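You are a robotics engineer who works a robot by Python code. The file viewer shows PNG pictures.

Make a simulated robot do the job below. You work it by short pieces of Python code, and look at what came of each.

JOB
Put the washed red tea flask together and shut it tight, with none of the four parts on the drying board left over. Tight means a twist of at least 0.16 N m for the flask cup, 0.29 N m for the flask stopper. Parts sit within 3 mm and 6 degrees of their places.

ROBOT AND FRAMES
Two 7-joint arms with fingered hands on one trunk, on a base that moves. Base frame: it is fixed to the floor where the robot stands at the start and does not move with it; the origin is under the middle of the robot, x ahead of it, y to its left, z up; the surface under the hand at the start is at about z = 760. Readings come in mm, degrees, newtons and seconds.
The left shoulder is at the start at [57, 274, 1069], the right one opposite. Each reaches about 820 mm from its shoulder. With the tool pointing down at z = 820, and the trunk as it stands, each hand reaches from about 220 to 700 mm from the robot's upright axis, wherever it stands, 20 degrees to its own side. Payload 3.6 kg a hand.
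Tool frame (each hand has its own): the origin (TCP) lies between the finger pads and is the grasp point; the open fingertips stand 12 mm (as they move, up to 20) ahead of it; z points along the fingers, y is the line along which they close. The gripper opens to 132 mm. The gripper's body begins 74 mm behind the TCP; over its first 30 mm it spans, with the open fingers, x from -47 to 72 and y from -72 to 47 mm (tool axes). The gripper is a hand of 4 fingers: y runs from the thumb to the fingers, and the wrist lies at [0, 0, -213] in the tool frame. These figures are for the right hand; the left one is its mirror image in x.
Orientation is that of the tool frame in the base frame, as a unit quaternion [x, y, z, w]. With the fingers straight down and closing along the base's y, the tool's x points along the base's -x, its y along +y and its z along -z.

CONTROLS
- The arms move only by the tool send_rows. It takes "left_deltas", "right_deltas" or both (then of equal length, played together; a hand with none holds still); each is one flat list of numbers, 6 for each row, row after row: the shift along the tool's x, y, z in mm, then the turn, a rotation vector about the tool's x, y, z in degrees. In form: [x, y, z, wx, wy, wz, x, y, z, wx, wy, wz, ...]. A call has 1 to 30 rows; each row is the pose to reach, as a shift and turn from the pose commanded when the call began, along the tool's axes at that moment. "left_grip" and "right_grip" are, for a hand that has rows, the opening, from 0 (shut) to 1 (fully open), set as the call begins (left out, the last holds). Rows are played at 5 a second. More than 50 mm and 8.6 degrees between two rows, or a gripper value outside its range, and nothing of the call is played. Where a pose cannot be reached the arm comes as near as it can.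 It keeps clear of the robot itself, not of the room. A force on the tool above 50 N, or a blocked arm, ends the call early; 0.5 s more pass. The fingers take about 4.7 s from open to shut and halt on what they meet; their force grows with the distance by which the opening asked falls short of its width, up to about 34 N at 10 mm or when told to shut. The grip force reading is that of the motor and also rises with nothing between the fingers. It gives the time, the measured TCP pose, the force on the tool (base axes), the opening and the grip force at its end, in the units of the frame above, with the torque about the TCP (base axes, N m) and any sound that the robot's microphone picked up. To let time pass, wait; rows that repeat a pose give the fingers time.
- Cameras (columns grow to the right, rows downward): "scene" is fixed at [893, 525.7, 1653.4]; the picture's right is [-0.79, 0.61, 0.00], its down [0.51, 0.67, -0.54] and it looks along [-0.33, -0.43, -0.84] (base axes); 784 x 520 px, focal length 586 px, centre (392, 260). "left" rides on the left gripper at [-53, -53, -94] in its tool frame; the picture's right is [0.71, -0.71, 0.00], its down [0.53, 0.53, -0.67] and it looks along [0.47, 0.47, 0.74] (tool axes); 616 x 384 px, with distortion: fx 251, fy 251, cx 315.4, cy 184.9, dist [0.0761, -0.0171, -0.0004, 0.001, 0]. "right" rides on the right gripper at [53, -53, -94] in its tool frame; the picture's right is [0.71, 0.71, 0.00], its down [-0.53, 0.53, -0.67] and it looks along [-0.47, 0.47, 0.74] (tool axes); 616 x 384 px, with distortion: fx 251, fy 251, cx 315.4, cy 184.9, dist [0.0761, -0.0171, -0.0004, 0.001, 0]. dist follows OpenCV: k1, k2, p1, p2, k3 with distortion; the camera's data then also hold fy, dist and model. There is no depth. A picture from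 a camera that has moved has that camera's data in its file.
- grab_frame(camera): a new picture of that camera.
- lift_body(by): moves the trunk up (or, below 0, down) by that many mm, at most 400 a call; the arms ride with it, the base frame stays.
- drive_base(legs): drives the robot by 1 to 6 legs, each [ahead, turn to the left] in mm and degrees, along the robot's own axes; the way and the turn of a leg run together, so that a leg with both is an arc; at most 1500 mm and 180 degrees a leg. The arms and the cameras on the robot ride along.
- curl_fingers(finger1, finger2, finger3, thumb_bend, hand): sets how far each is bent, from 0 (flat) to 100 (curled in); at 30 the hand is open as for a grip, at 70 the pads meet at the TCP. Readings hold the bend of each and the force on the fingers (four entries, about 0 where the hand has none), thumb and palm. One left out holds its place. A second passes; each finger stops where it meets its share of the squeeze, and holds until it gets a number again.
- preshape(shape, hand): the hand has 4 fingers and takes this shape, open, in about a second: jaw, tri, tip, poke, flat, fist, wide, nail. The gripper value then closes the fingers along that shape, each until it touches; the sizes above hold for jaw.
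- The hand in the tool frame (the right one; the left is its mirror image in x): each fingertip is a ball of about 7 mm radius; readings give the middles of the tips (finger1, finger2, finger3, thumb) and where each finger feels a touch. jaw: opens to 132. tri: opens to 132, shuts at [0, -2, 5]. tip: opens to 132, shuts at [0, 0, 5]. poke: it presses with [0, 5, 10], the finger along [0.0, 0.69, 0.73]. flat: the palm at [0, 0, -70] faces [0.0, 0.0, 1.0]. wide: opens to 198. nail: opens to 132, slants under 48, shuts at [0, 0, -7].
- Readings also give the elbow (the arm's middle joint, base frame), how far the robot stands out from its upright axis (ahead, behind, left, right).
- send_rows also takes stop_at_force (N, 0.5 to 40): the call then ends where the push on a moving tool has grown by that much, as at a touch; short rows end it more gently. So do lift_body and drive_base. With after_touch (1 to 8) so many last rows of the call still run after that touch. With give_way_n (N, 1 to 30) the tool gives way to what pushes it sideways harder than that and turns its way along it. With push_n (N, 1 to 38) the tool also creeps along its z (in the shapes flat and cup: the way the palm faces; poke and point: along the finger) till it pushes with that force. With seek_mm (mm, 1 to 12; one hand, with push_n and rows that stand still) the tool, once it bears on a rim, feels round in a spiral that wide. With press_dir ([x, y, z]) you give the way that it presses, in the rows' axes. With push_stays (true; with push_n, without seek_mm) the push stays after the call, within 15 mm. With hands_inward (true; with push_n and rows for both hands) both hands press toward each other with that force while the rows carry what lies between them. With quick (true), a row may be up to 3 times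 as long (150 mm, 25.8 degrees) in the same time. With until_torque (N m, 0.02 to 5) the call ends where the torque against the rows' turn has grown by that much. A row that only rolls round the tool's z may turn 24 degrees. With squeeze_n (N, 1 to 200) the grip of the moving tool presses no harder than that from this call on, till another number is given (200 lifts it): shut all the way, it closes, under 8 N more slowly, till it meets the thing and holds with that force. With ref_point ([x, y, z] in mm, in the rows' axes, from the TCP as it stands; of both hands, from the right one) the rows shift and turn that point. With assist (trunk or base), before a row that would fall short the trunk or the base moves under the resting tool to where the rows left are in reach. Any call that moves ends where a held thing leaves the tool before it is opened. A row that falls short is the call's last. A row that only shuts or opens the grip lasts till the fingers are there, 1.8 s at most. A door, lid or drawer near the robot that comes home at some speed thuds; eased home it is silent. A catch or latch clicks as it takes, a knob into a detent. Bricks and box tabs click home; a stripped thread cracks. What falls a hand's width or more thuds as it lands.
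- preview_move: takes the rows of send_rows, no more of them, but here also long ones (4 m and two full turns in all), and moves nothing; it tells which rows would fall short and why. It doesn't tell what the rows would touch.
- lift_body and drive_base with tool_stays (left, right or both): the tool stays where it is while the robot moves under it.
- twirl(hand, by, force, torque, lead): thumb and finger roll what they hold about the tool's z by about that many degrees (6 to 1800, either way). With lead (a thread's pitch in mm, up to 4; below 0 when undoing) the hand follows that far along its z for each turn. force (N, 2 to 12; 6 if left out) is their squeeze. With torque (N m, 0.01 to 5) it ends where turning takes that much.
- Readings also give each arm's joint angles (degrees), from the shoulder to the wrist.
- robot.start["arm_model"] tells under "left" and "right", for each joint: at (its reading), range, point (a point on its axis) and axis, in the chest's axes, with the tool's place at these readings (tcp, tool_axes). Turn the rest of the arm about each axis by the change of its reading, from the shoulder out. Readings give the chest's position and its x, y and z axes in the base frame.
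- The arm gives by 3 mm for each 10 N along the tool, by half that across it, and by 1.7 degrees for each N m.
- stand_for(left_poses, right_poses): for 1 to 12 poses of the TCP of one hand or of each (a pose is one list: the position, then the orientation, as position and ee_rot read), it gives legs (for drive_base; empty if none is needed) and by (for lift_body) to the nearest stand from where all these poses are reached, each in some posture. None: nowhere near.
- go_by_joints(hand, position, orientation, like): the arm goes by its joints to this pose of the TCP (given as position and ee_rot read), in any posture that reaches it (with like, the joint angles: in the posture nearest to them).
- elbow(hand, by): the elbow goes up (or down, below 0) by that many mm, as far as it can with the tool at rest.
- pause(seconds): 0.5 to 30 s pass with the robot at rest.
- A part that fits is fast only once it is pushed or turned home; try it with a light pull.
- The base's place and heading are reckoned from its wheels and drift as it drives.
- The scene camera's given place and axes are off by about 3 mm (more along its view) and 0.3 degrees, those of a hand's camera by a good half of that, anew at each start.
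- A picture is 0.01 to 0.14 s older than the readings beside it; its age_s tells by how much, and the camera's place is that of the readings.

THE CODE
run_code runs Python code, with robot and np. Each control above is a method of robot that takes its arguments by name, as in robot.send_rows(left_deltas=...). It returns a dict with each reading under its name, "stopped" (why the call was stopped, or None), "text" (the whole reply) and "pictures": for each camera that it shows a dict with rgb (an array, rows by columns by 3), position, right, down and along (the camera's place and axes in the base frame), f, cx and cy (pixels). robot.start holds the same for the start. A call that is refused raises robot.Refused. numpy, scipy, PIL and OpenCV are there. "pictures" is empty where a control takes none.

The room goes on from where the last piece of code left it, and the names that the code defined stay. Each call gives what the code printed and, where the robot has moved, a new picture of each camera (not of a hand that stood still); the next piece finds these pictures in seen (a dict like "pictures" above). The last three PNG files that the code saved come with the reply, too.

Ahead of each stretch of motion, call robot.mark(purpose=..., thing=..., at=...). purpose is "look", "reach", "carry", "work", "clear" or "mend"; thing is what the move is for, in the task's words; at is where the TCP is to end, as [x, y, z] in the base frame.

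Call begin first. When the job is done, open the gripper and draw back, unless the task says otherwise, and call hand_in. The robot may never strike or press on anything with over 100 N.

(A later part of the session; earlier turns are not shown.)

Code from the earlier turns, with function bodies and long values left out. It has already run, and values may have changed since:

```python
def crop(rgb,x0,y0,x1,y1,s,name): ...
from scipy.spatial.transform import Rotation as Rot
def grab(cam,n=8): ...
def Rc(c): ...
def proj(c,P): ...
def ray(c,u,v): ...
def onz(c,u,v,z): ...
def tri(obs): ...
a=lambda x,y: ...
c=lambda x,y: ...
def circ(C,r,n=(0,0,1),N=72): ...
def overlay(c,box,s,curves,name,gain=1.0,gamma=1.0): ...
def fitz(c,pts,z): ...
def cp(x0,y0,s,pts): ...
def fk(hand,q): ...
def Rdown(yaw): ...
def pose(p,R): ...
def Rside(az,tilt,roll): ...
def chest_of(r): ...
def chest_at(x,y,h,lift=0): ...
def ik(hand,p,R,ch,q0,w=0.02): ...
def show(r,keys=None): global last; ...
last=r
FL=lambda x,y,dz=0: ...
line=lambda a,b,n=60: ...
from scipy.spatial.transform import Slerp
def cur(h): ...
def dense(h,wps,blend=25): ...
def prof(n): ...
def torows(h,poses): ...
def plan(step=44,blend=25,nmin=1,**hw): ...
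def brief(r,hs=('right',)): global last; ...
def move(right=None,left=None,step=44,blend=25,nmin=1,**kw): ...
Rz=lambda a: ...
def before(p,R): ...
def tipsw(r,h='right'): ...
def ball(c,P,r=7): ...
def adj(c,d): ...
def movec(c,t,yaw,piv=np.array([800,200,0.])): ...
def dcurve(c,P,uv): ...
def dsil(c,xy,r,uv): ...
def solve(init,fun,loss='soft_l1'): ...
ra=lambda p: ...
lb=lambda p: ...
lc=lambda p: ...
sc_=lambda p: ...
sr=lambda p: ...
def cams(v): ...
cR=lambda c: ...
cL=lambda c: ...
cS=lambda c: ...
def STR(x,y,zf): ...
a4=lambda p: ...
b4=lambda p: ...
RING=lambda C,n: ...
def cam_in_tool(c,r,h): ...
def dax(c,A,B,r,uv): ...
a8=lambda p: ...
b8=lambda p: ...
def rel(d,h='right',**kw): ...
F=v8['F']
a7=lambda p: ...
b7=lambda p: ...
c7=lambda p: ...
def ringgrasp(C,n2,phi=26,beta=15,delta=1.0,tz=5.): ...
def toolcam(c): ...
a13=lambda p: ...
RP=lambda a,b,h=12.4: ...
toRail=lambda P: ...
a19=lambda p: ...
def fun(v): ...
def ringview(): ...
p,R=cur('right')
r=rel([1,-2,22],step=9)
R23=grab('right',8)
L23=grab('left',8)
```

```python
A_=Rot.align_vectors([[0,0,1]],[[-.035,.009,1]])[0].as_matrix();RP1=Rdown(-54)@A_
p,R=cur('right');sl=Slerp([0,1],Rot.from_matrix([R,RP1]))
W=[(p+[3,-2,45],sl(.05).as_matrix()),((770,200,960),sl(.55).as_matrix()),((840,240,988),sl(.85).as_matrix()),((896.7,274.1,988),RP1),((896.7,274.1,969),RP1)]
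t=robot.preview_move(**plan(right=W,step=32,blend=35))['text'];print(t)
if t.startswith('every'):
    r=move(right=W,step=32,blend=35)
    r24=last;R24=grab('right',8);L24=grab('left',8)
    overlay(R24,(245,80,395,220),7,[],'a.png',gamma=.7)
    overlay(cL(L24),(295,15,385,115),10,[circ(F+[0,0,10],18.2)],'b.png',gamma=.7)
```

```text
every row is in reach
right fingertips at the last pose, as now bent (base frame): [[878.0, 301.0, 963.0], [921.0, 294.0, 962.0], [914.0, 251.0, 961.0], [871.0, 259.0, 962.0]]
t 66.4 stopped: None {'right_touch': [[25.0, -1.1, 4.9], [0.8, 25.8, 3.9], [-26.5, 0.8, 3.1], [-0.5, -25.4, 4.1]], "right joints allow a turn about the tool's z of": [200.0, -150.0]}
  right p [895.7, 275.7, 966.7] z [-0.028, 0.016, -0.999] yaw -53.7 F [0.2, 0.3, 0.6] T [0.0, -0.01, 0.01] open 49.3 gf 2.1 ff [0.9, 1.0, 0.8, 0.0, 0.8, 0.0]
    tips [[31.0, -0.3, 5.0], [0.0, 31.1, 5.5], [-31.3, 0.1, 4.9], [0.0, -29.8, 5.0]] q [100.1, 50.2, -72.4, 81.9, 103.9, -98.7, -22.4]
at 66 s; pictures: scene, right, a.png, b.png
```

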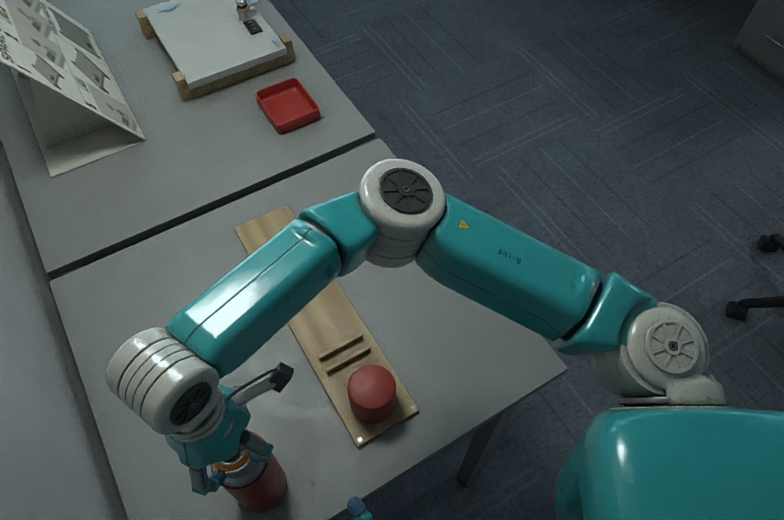

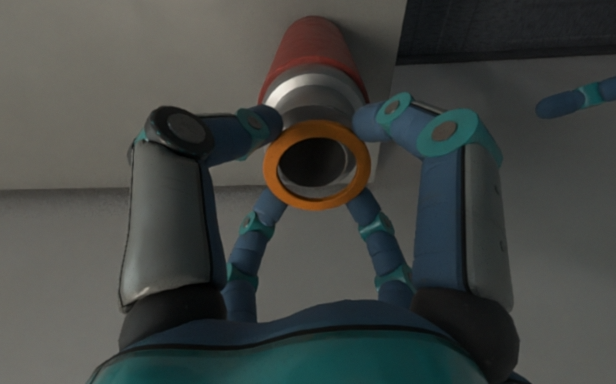

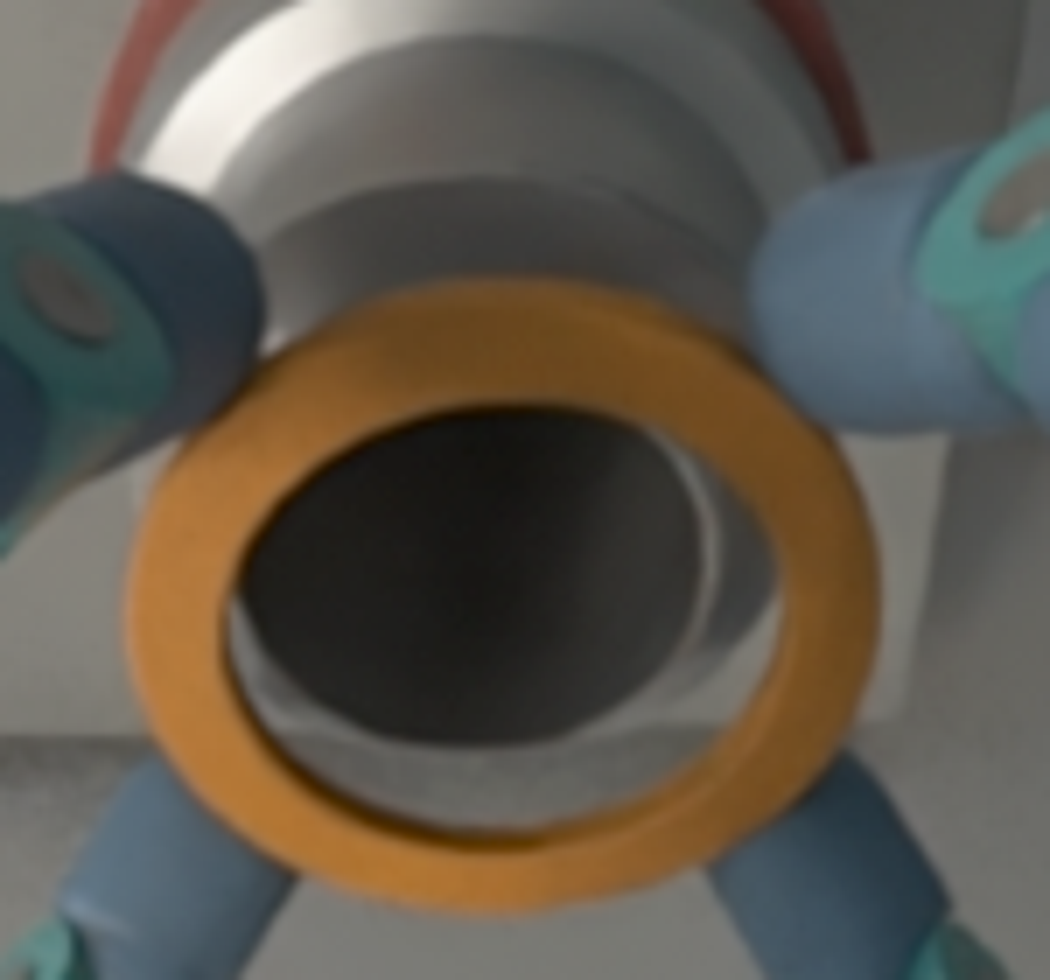

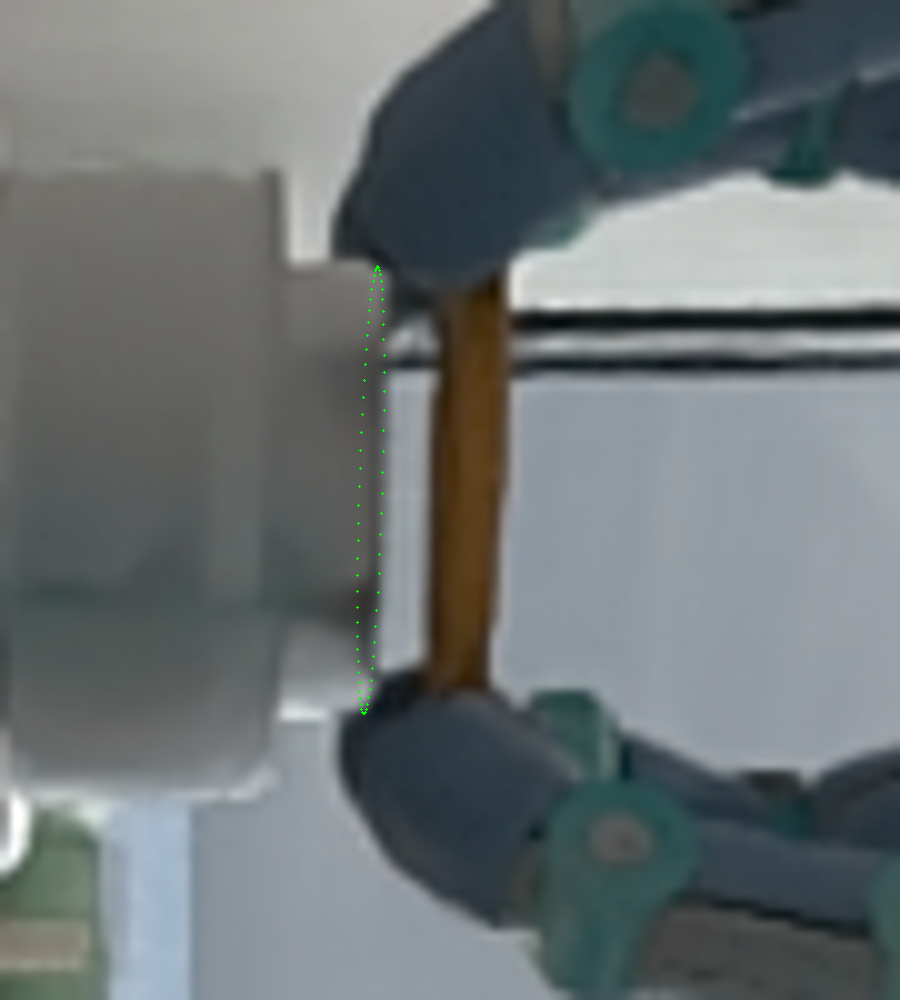

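```python
a24=lambda p:cp(245,80,7,p);b24=lambda p:cp(295,15,10,p)
Rr,Ll=cR(R24),cL(L24)
ring_i=a24([(510,404),(620,416),(700,457),(765,530),(785,610),(765,710),(700,790),(600,838),(490,853),(380,835),(290,780),(235,700),(222,620),(250,535),(320,460),(410,418)])
ring_o=a24([(127,620),(150,730),(230,835),(360,898),(490,914),(620,898),(750,835),(850,730),(881,610)])
def fun(v):
    n=[*v['n'],1];K=v['K'];C=v['C']
    return [dcurve(Rr,circ(C,v['ri'],n),ring_i),dcurve(Rr,circ(C,v['ro'],n),ring_o),
      dcurve(Rr,circ(K,v['rc']),a24([(660,455),(695,510),(703,570),(680,645),(620,705),(550,737),(470,747),(390,735),(310,695),(255,630)])),
      2*dcurve(Ll,circ(K,18.2),b24([(386,400),(386,500),(380,620)])),2*dsil(Ll,K[:2],v['rco'],b24([(330,261),(320,720)])),
      2*dcurve(Ll,circ(C,25.7,n),b24([(510,300),(508,430),(500,550),(490,660)])),2*dcurve(Ll,circ(C-[0,0,v['t']],25.7,n),b24([(433,400),(429,520),(426,640)]))]
v24,sd,res=solve(dict(K=F+[0,0,10],C=F+[0,2,20],n=[0,0],ri=19.1,ro=25.7,rc=16.7,rco=18.2,t=3),fun);print(v24,res.fun.round(1));print('shift',v24['K']-v24['C'],np.degrees(v24['n']))
```

```text
{'K': array([895.28, 273.13, 957.66]), 'C': array([894.42, 275.45, 967.81]), 'n': array([-0.  ,  0.03]), 'ri': np.float64(18.671658181828864), 'ro': np.float64(24.950224246654642), 'rc': np.float64(16.211713416907287), 'rco': np.float64(18.810735990713635), 't': np.float64(3.6904283778178137)} [-0.4  0.2  0.2  0.1 -0.3  0.1  0.4 -0.2 -0.3 -0.  -0.2 -0.1  0.2  0.2
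  0.2 -0.1 -0.4 -0.   0.7  0.2 -0.2  0.1 -0.   0.3 -0.3 -0.1  0.3  0.2
  0.1 -0.3 -0.5 -0.6 -0.4  0.1  0.7  0.  -0.4 -0.3  0.6 -0.6 -0.  -0.3
  0.   0.3 -0.4  0.1  0.3]
shift [  0.86  -2.32 -10.15] [-0.06  1.84]
at 66 s; pictures: none, as the robot has not moved
```

```python
r=rel([0.1,-2.1,-5],step=4)
def ringshots():
    Rk=grab('right',8);Lk=grab('left',8)
    overlay(Rk,(245,80,395,220),7,[],'a.png',gamma=.7)
    overlay(cL(Lk),(295,15,385,115),10,[circ(F+[0,0,10],18.2)],'b.png',gamma=.7);return Rk,Lk
r25=last;R25,L25=ringshots()
```

```text
t 67.2 stopped: None {'right_touch': [[24.9, -0.3, 5.5], [1.4, 26.2, 3.7], [-25.4, 1.0, 2.6], [-1.1, -24.8, 4.0]], "right joints allow a turn about the tool's z of": [200.0, -150.0]}
  right p [895.0, 273.0, 962.8] z [-0.027, 0.018, -0.999] yaw -54.0 F [-0.5, -0.6, -0.7] T [0.0, 0.01, 0.01] open 49.3 gf 2.0 ff [0.7, 1.0, 0.7, 0.0, 0.8, 0.0]
    tips [[31.0, -0.3, 5.0], [0.0, 31.1, 5.5], [-31.3, 0.1, 4.9], [0.0, -29.8, 5.0]] q [99.6, 50.2, -72.5, 81.8, 103.5, -98.3, -22.7]
at 67 s; pictures: scene, right, a.png, b.png
```

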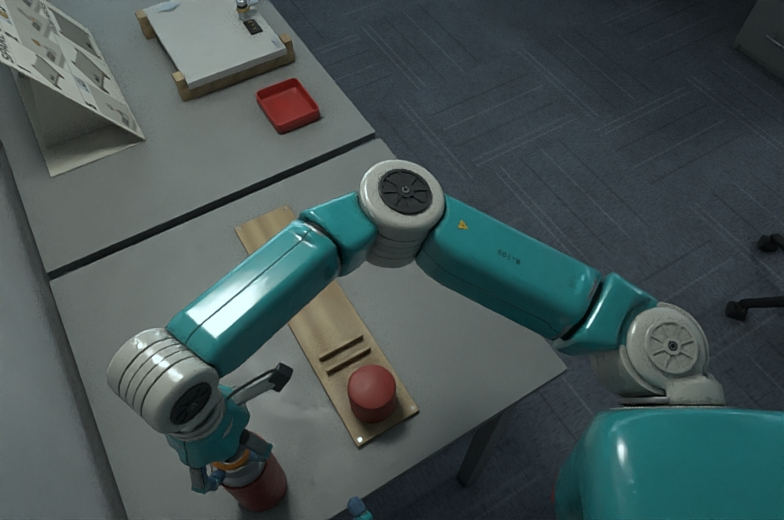

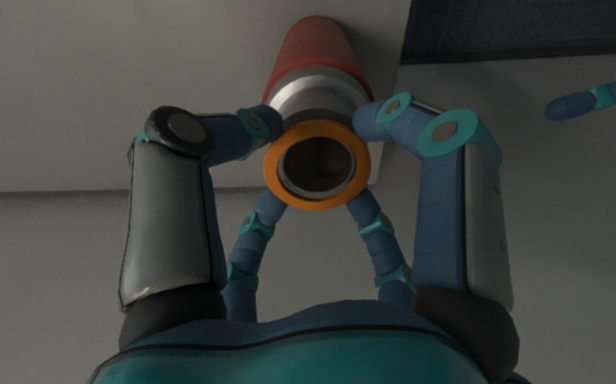

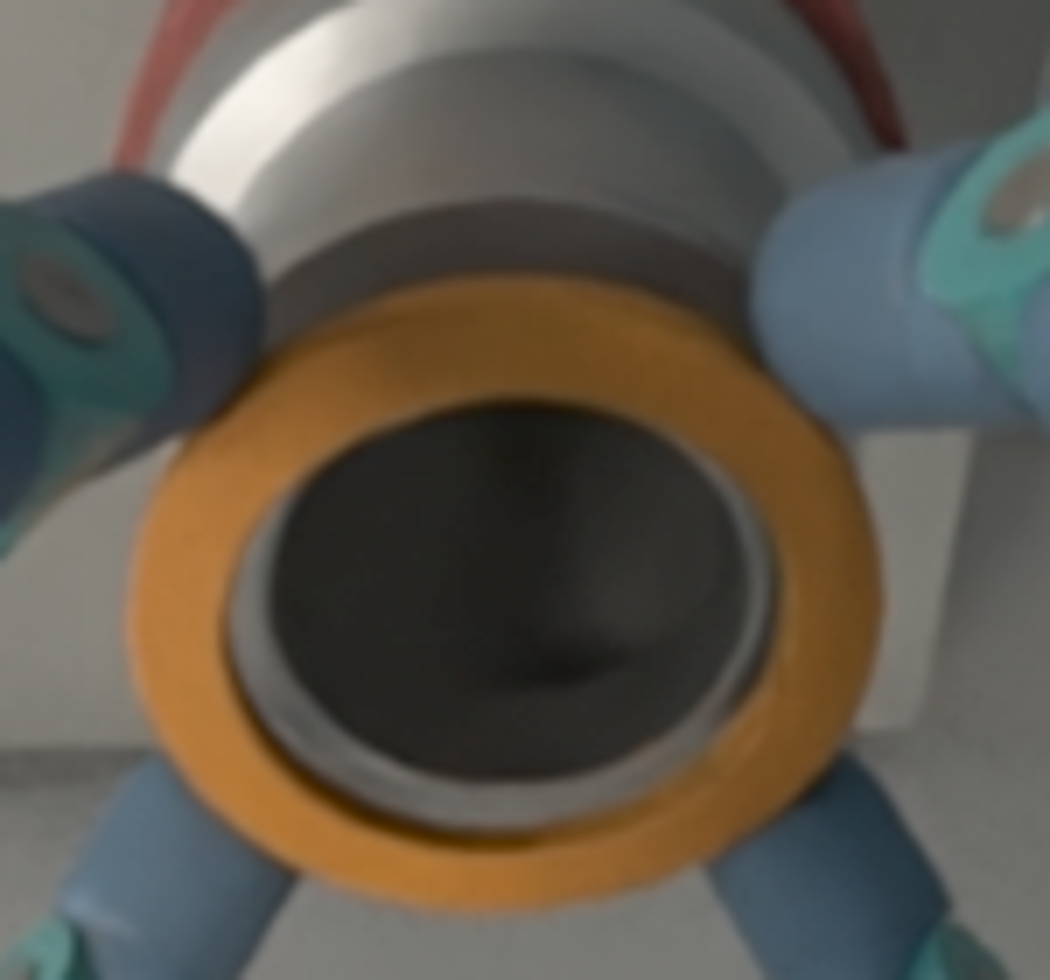

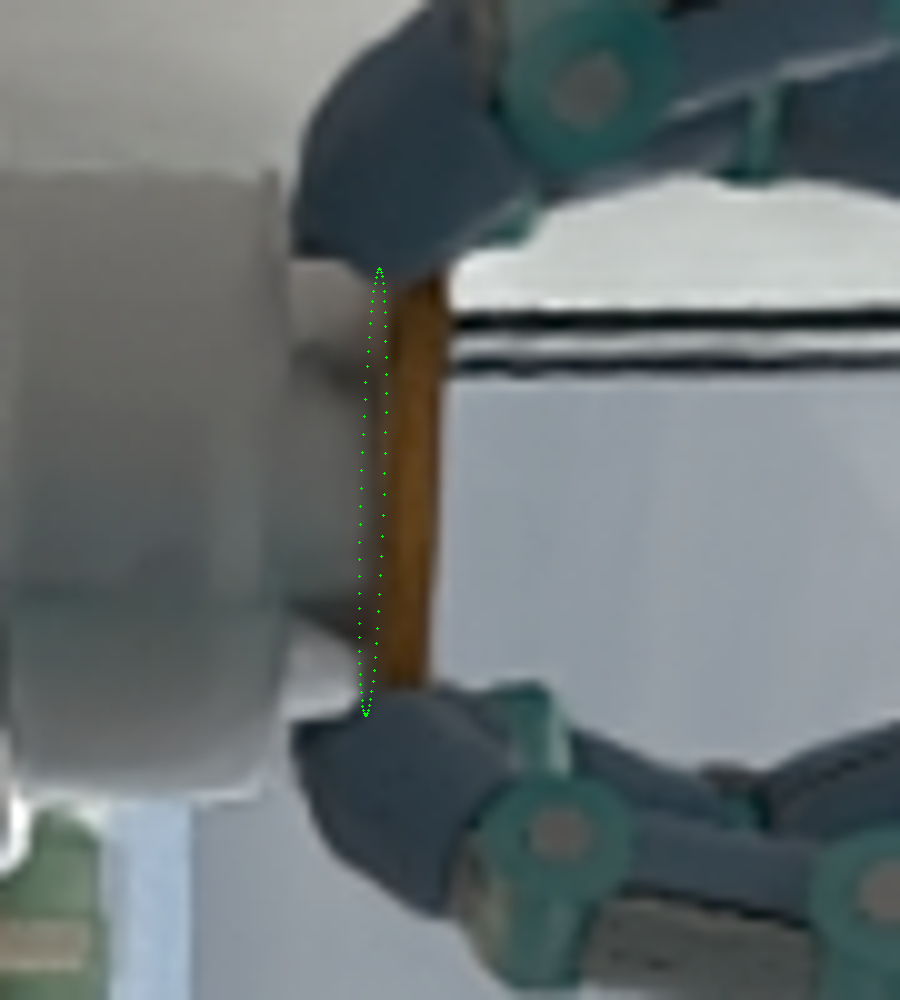

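```python
p,R=cur('right');q=p+[0,0.3,0]
r=robot.send_rows(right_deltas=torows('right',[(q+[0,0,z],R) for z in(-1.2,-2.6,-3.8,-4.8,-5.6,-6.3,-7)]),stop_at_force=2.5);brief(r)
r26=last;R26,L26=ringshots()
```

```text
t 69.1 stopped: None {'right_touch': [[25.1, 0.1, 6.0], [-0.2, 26.4, 5.8], [-24.6, -0.3, 3.8], [-0.9, -25.0, 5.9]], "right joints allow a turn about the tool's z of": [200.0, -150.0]}
  right p [895.3, 273.4, 954.8] z [-0.027, 0.018, -0.999] yaw -54.0 F [0.6, 0.1, 2.5] T [-0.02, 0.04, -0.02] open 49.5 gf 2.0 ff [0.8, 1.2, 0.6, 0.0, 1.1, 0.0]
    tips [[31.0, -0.3, 5.0], [0.0, 31.1, 5.5], [-31.3, 0.1, 4.9], [0.0, -29.8, 5.0]] q [98.8, 50.3, -72.6, 82.7, 103.0, -97.6, -22.3]
at 69 s; pictures: scene, right, a.png, b.png
```

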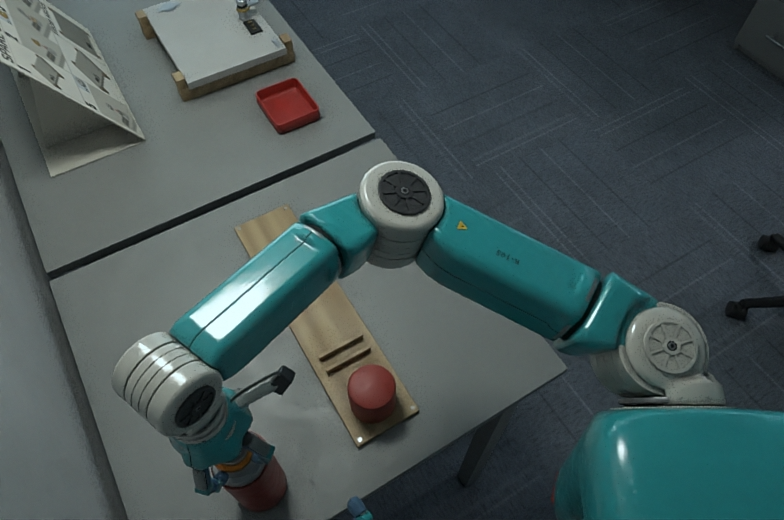

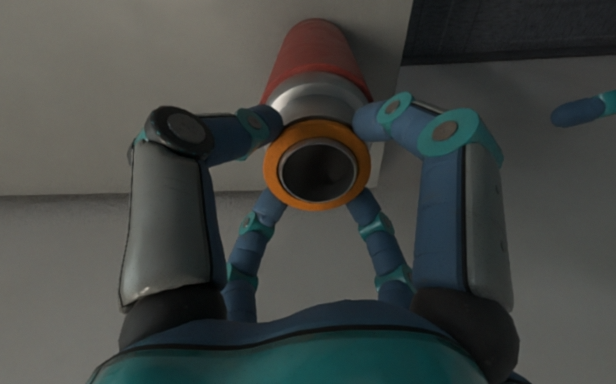

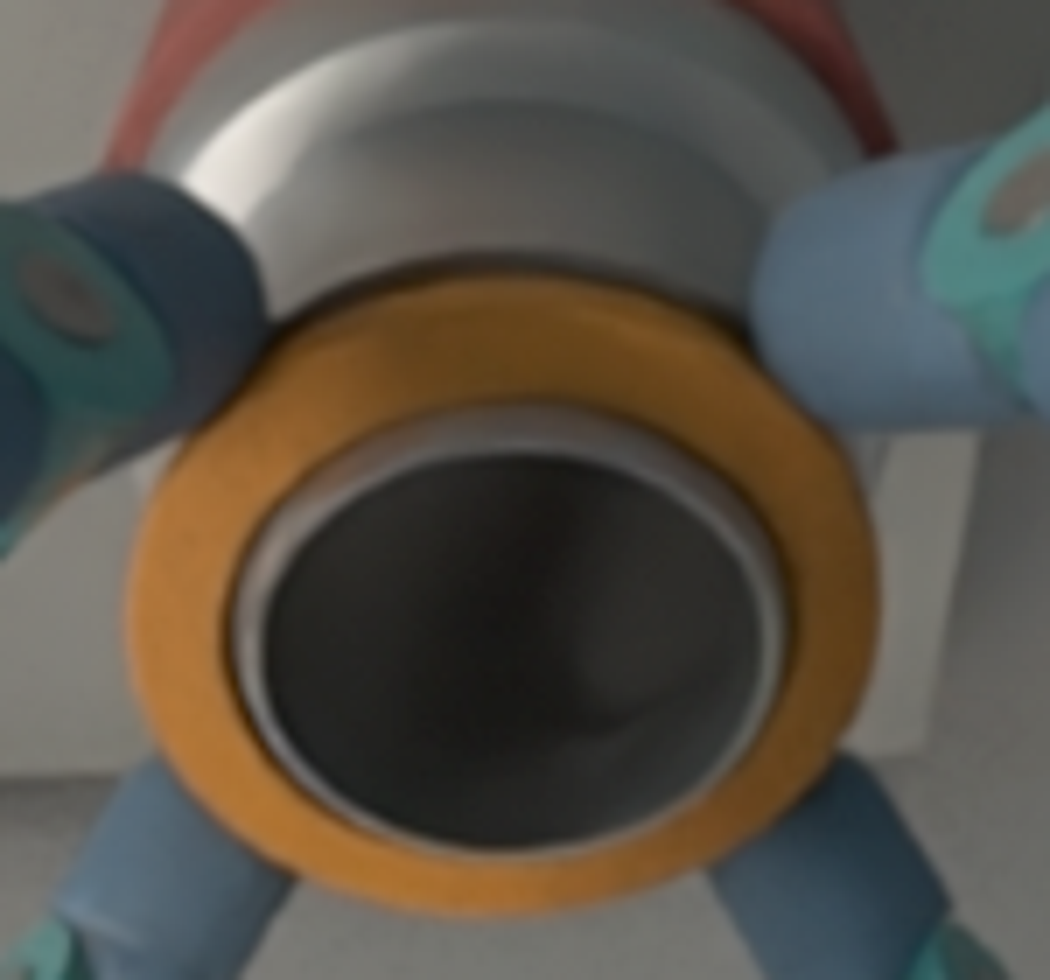

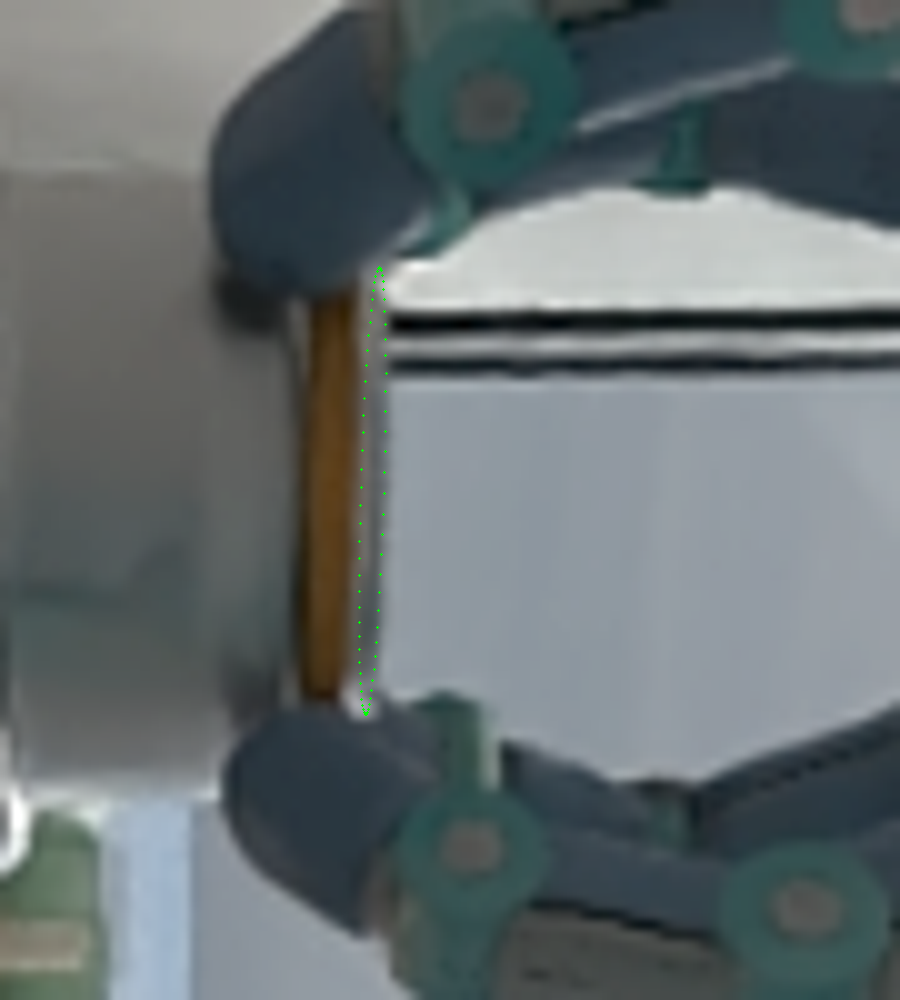

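```python
p,R=cur('right')
robot.mark(purpose='clear',thing='seal ring',at=[float(p[0]-6),float(p[1]-6),985])
r=robot.send_rows(right_deltas=torows('right',[(p+d,R) for d in np.array([[0,0,0],[0,0,0],[0,0,0.5],[0,0,3],[0,0,12],[-2,-2,23],[-6,-6,30]])]),right_grip=74/132,squeeze_n=20);brief(r)
r27=last;R27=grab('right',8);L27=grab('left',8)
overlay(cR(R27),(245,50,405,200),6,[circ(v24['K'],16.3)],'a.png',gamma=.7)
overlay(cL(L27),(265,10,375,115),9,[],'b.png',gamma=.7)
```

```text
t 71.7 stopped: None {"right joints allow a turn about the tool's z of": [200.0, -150.0]}
  right p [890.5, 267.5, 985.6] z [-0.028, 0.016, -0.999] yaw -53.9 F [0.7, 0.6, -0.5] T [-0.04, -0.03, -0.02] open 73.0 gf 0.1 ff [0.0, 0.0, 0.0, 0.0, 0.0, 0.0]
    tips [[43.1, -0.6, 5.2], [0.2, 42.6, 5.0], [-42.9, 0.2, 5.4], [-0.3, -42.6, 5.2]] q [101.1, 51.0, -71.2, 80.5, 104.4, -101.0, -23.8]
at 72 s; pictures: scene, right, a.png, b.png
```

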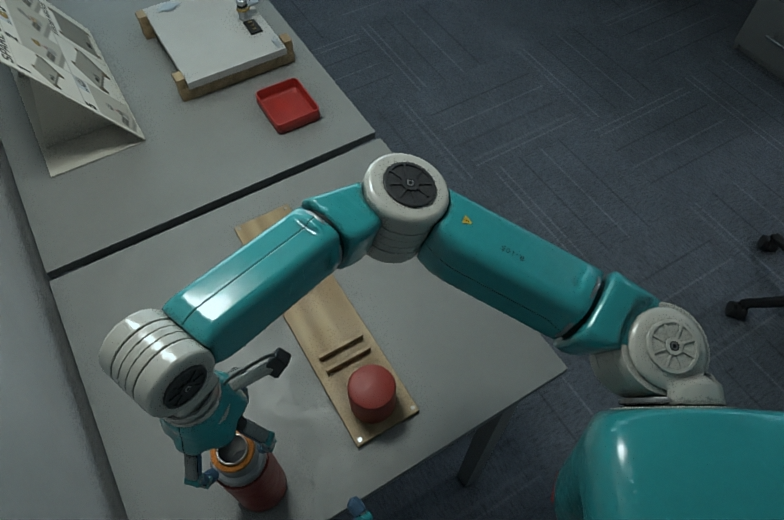

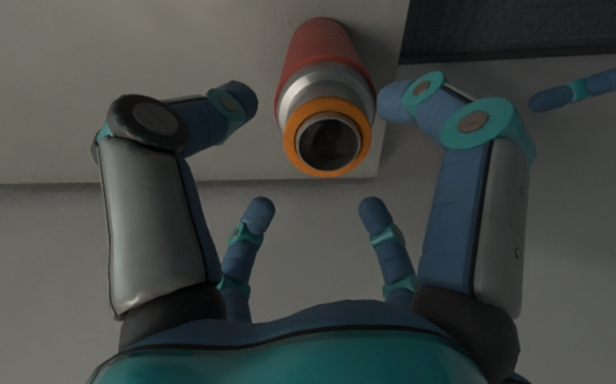

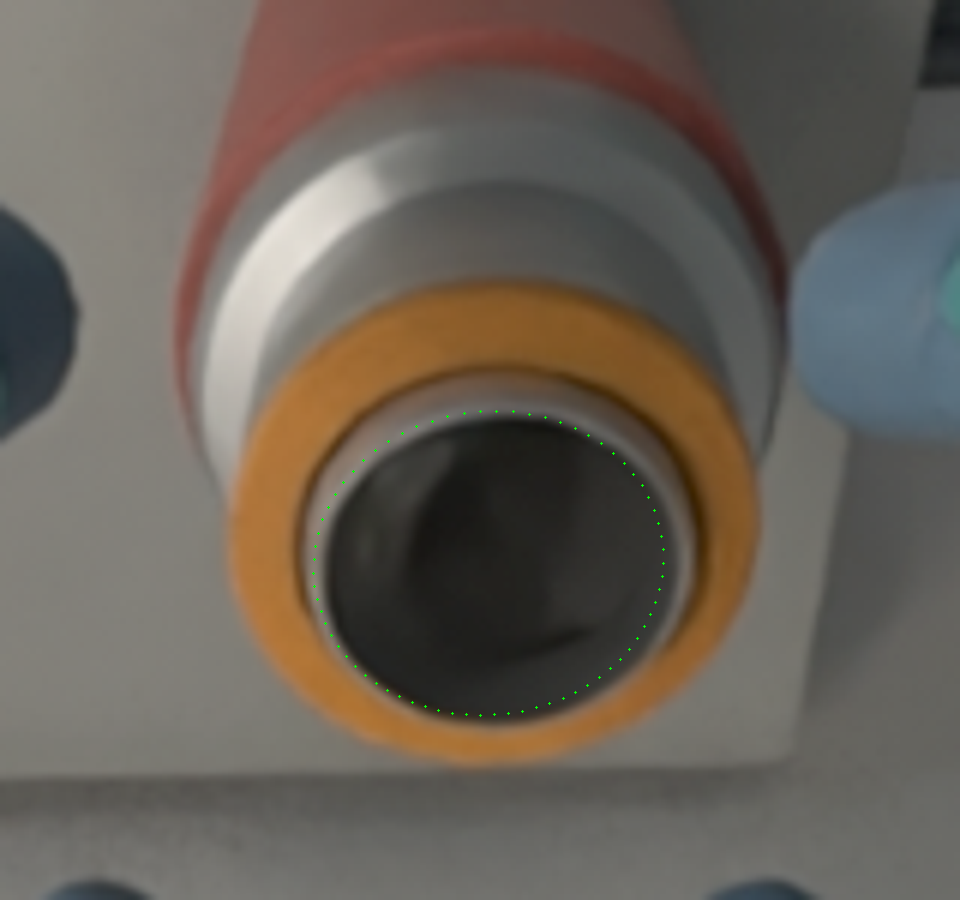

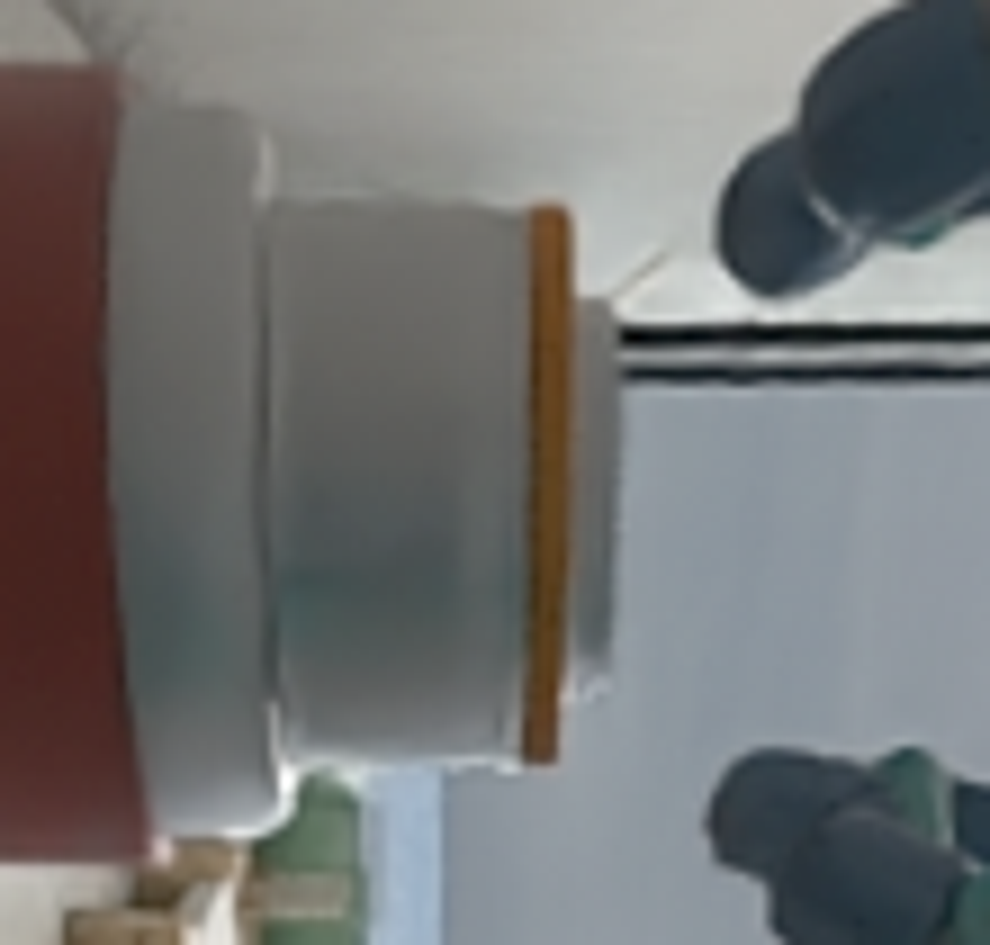

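```python
ST=np.array([660.1,18.9,800.])
robot.mark(purpose='reach',thing='flask stopper',at=[660.1,18.9,793])
W=[((820,195,985),Rdown(-36)),((660.1,18.9,880),Rdown(10)),((660.1,18.9,828),Rdown(10))]
t=robot.preview_move(**plan(right=W,blend=45))['text'];print(t)
STP=lambda C:[circ(C,28.2),circ(np.array(C)-[0,0,31],30)]
if t.startswith('every'):
    r=move(right=W,blend=45)
    r28=last;R28=grab('right',8);L28=grab('left',8)
    overlay(cR(R28),(225,50,405,220),5,STP(ST),'a.png',gamma=.6)
    overlay(cL(L28),(215,120,305,200),11,STP(ST),'b.png',gamma=.7)
```

```text
every row is in reach
right fingertips at the last pose, as now bent (base frame): [[616.0, 14.0, 822.0], [651.0, 63.0, 822.0], [701.0, 28.0, 822.0], [666.0, -22.0, 822.0]]
t 74.5 stopped: None {"right joints allow a turn about the tool's z of": [300.0, -40.0]}
  right p [657.9, 20.2, 825.4] z [-0.0, 0.006, -1.0] yaw 9.5 F [0.6, -0.3, -0.1] T [0.0, -0.05, 0.0] open 73.0 gf 0.1 ff [0.1, 0.0, 0.0, 0.0, 0.0, 0.0]
    tips [[43.1, -0.6, 5.2], [0.2, 42.6, 5.0], [-42.9, 0.2, 5.4], [-0.3, -42.6, 5.2]] q [70.2, 80.4, -69.8, 73.0, 97.6, -82.7, -132.3]
at 75 s; pictures: scene, right, a.png, b.png
```

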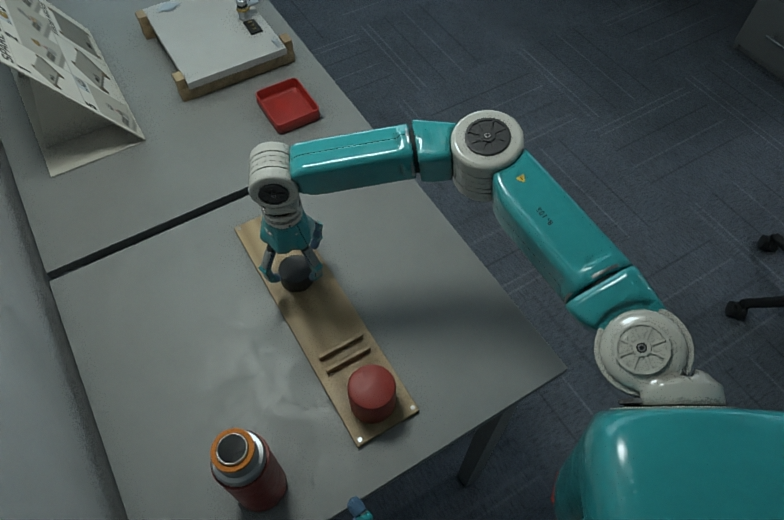

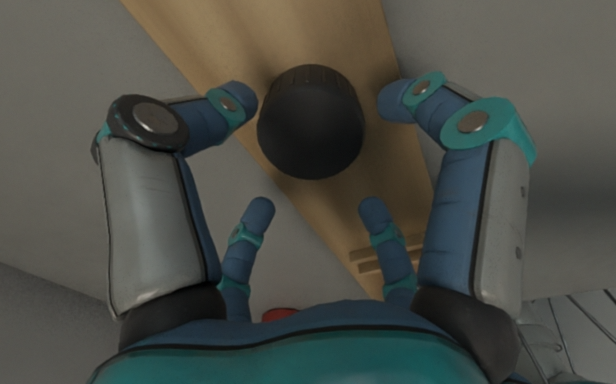

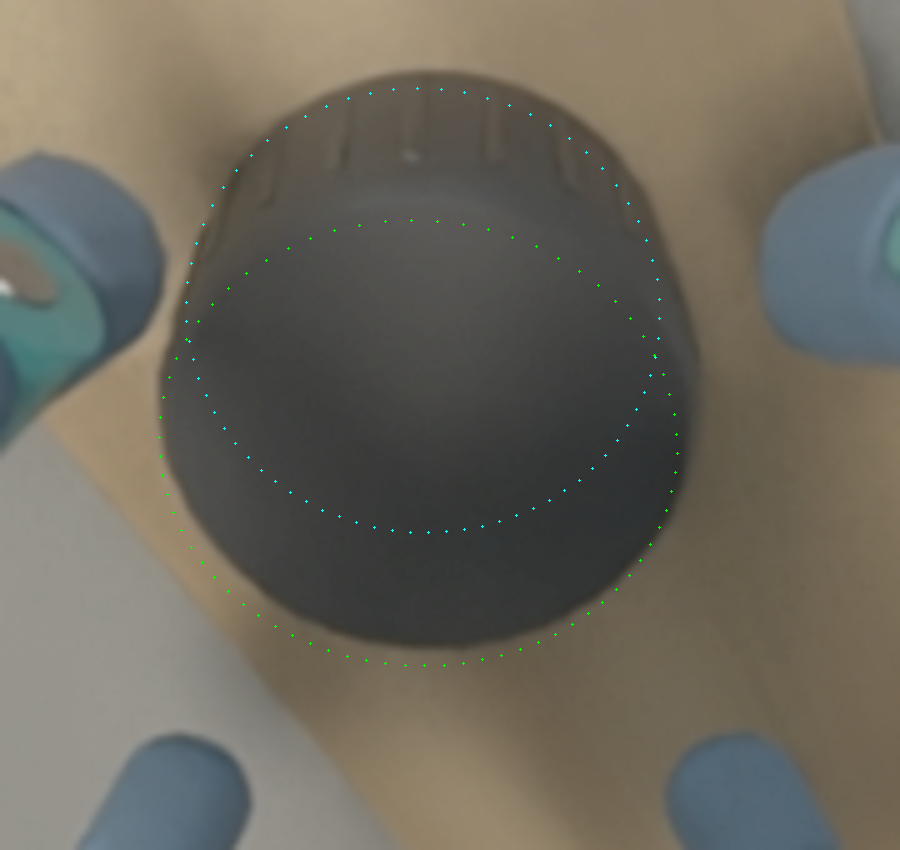

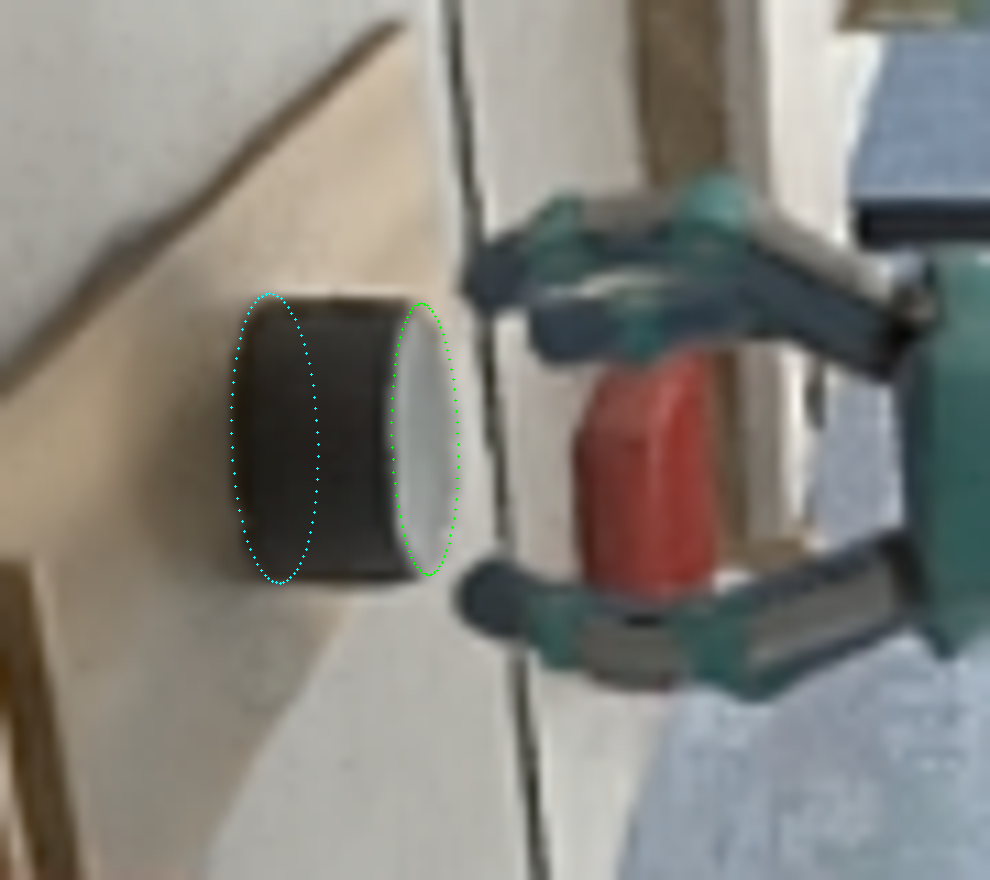

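```python
tc=toolcam(R24)
v_,_,res=solve(dict(C=[0,0],ri=19,ro=25.7,n=[0,0]),lambda v:[dcurve(tc,circ([*v['C'],0.5],v['ri'],[*v['n'],1]),ring_i),dcurve(tc,circ([*v['C'],0.5],v['ro'],[*v['n'],1]),ring_o)])
bias=np.r_[v_['C']-[-.15,.65],0];print('ring in tool',v_,'bias',bias)
p,R=cur('right');tc=toolcam(R28);a28=lambda q:cp(225,50,5,q);dz=826.3-800
v_,_,res=solve(dict(C=[0,0],r=29.5),lambda v:[dcurve(tc,circ([*v['C'],dz],v['r']-1.3),a28([(185,520),(260,600),(350,640),(430,650),(520,637),(610,590),(675,510)])),dcurve(tc,circ([*v['C'],dz+31],v['r']),a28([(430,69),(340,87),(260,138),(520,88),(600,138)])),dax(tc,[*v['C'],0],[*v['C'],1],v['r'],a28([(180,290),(678,290)]))])
print(v_,res.fun.round(1));d=R@(np.r_[v_['C'],dz]-bias*.8);print(d,p+d)
assert np.linalg.norm(d[:2])<6
r=move(right=[(p+d+[0,0,-6.5],Rdown(9.5))],step=14)
r29=last;R29=grab('right',8)
overlay(toolcam(R29),(225,70,405,240),5,[circ(bias*.8+[0,0,-6.5],28.2),circ(bias*.8+[0,0,24.5],29.5)],'a.png',gamma=.6)
```

```text
ring in tool {'C': array([-0.51,  0.93]), 'ri': np.float64(19.123790469698566), 'ro': np.float64(25.5587687256879), 'n': array([-0.06, -0.01])} bias [-0.36  0.28  0.  ]
{'C': array([-2.06, -2.73]), 'r': np.float64(29.88272565880262)} [-0.8 -0.2  0.4  0.6  0.5  0.2 -0.4  0.1  0.4  0.2  0.4  0.   0.3  0.7]
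[  2.22  -2.47 -26.32] [660.12  17.73 799.08]
t 75.7 stopped: None {"right joints allow a turn about the tool's z of": [300.0, -40.0]}
  right p [661.0, 19.3, 793.8] z [0.0, -0.002, -1.0] yaw 9.6 F [0.0, -0.5, -0.3] T [0.01, 0.01, 0.02] open 73.0 gf 0.2 ff [0.0, 0.0, 0.0, 0.1, 0.0, 0.0]
    tips [[43.1, -0.6, 5.2], [0.2, 42.6, 5.0], [-42.9, 0.2, 5.4], [-0.3, -42.6, 5.2]] q [68.5, 78.3, -72.3, 71.9, 96.9, -78.2, -132.2]
at 76 s; pictures: scene, right, a.png
```

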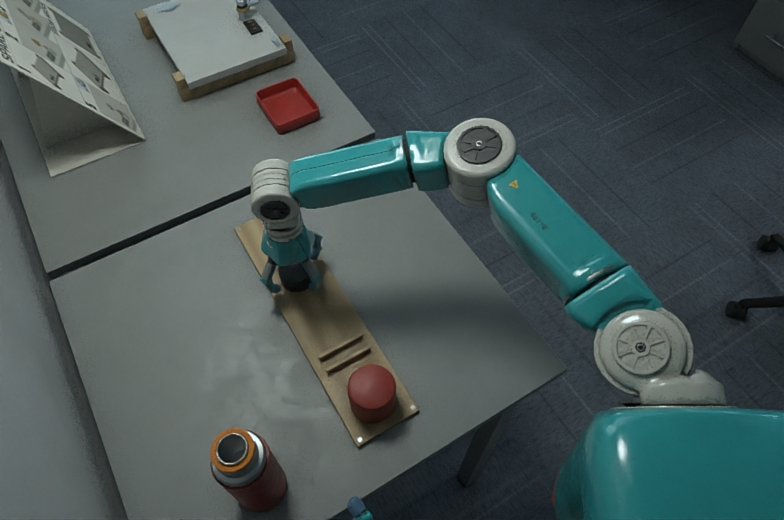

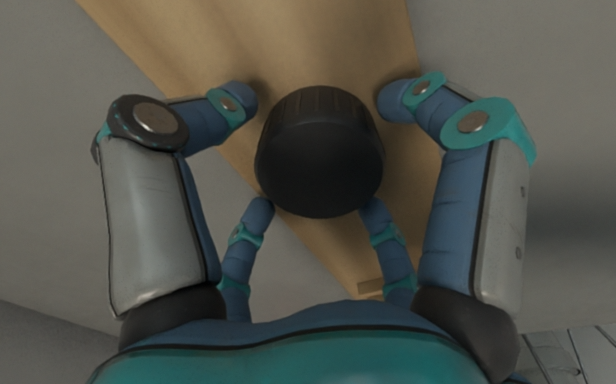

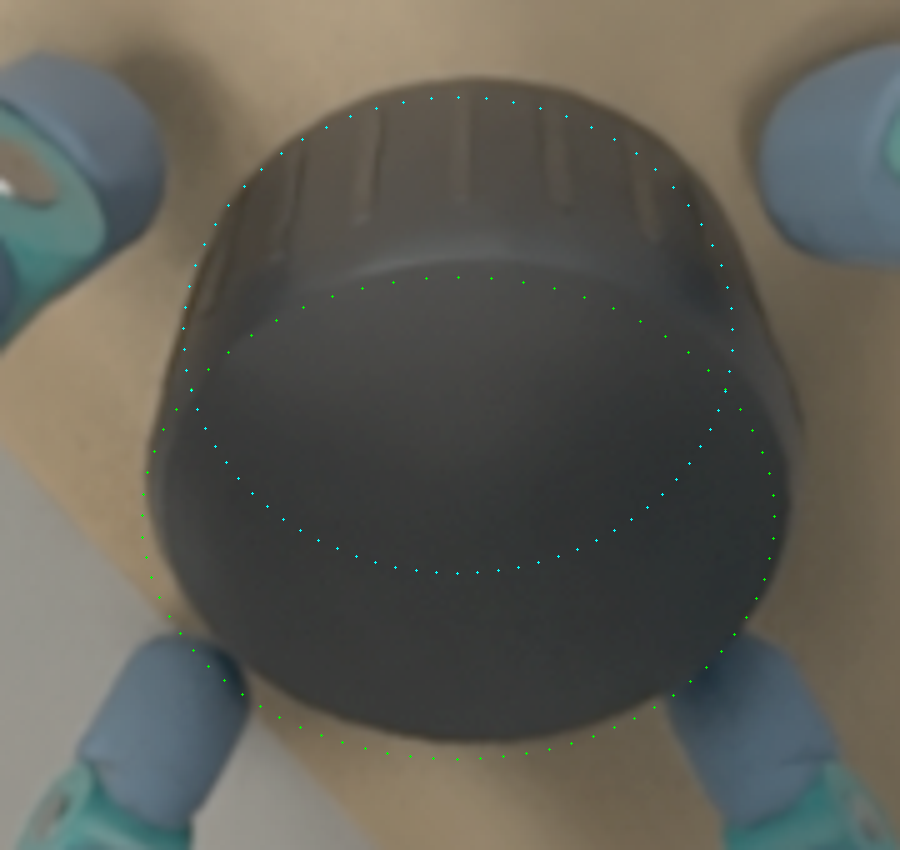

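```python
r=robot.send_rows(right_deltas=[1.8,0.1,0.8,0,0,0]*4,right_grip=0,squeeze_n=20);brief(r)
r30=last;R30=grab('right',8)
overlay(toolcam(R30),(225,70,405,240),5,[circ(bias*.8+[0,0,-6.5],28.2),circ(bias*.8+[0,0,24.5],29.5)],'a.png',gamma=.6)
```

```text
t 76.9 stopped: None {'left_mean force': [-0.3, 0.09, 0.22], 'right_mean force': [-0.12, -0.06, -0.3], 'right_touch': [[30.5, -0.3, 5.7], [0.0, 30.1, 4.6], [-29.5, 0.2, 5.0], [0.4, -28.5, 5.0]], "right joints allow a turn about the tool's z of": [300.0, -40.0]}
  right p [659.3, 18.6, 792.8] z [0.0, -0.004, -1.0] yaw 9.6 F [1.0, -0.5, -0.1] T [-0.02, 0.0, 0.01] open 54.2 gf 19.3 ff [12.3, 12.8, 12.2, 0.0, 12.7, 0.0]
    tips [[33.8, 0.1, 5.4], [-0.4, 34.1, 4.4], [-33.9, -0.2, 5.1], [0.5, -32.9, 4.2]] q [68.3, 78.5, -72.2, 72.1, 97.0, -78.0, -132.2]
at 77 s; pictures: scene, right, a.png
```

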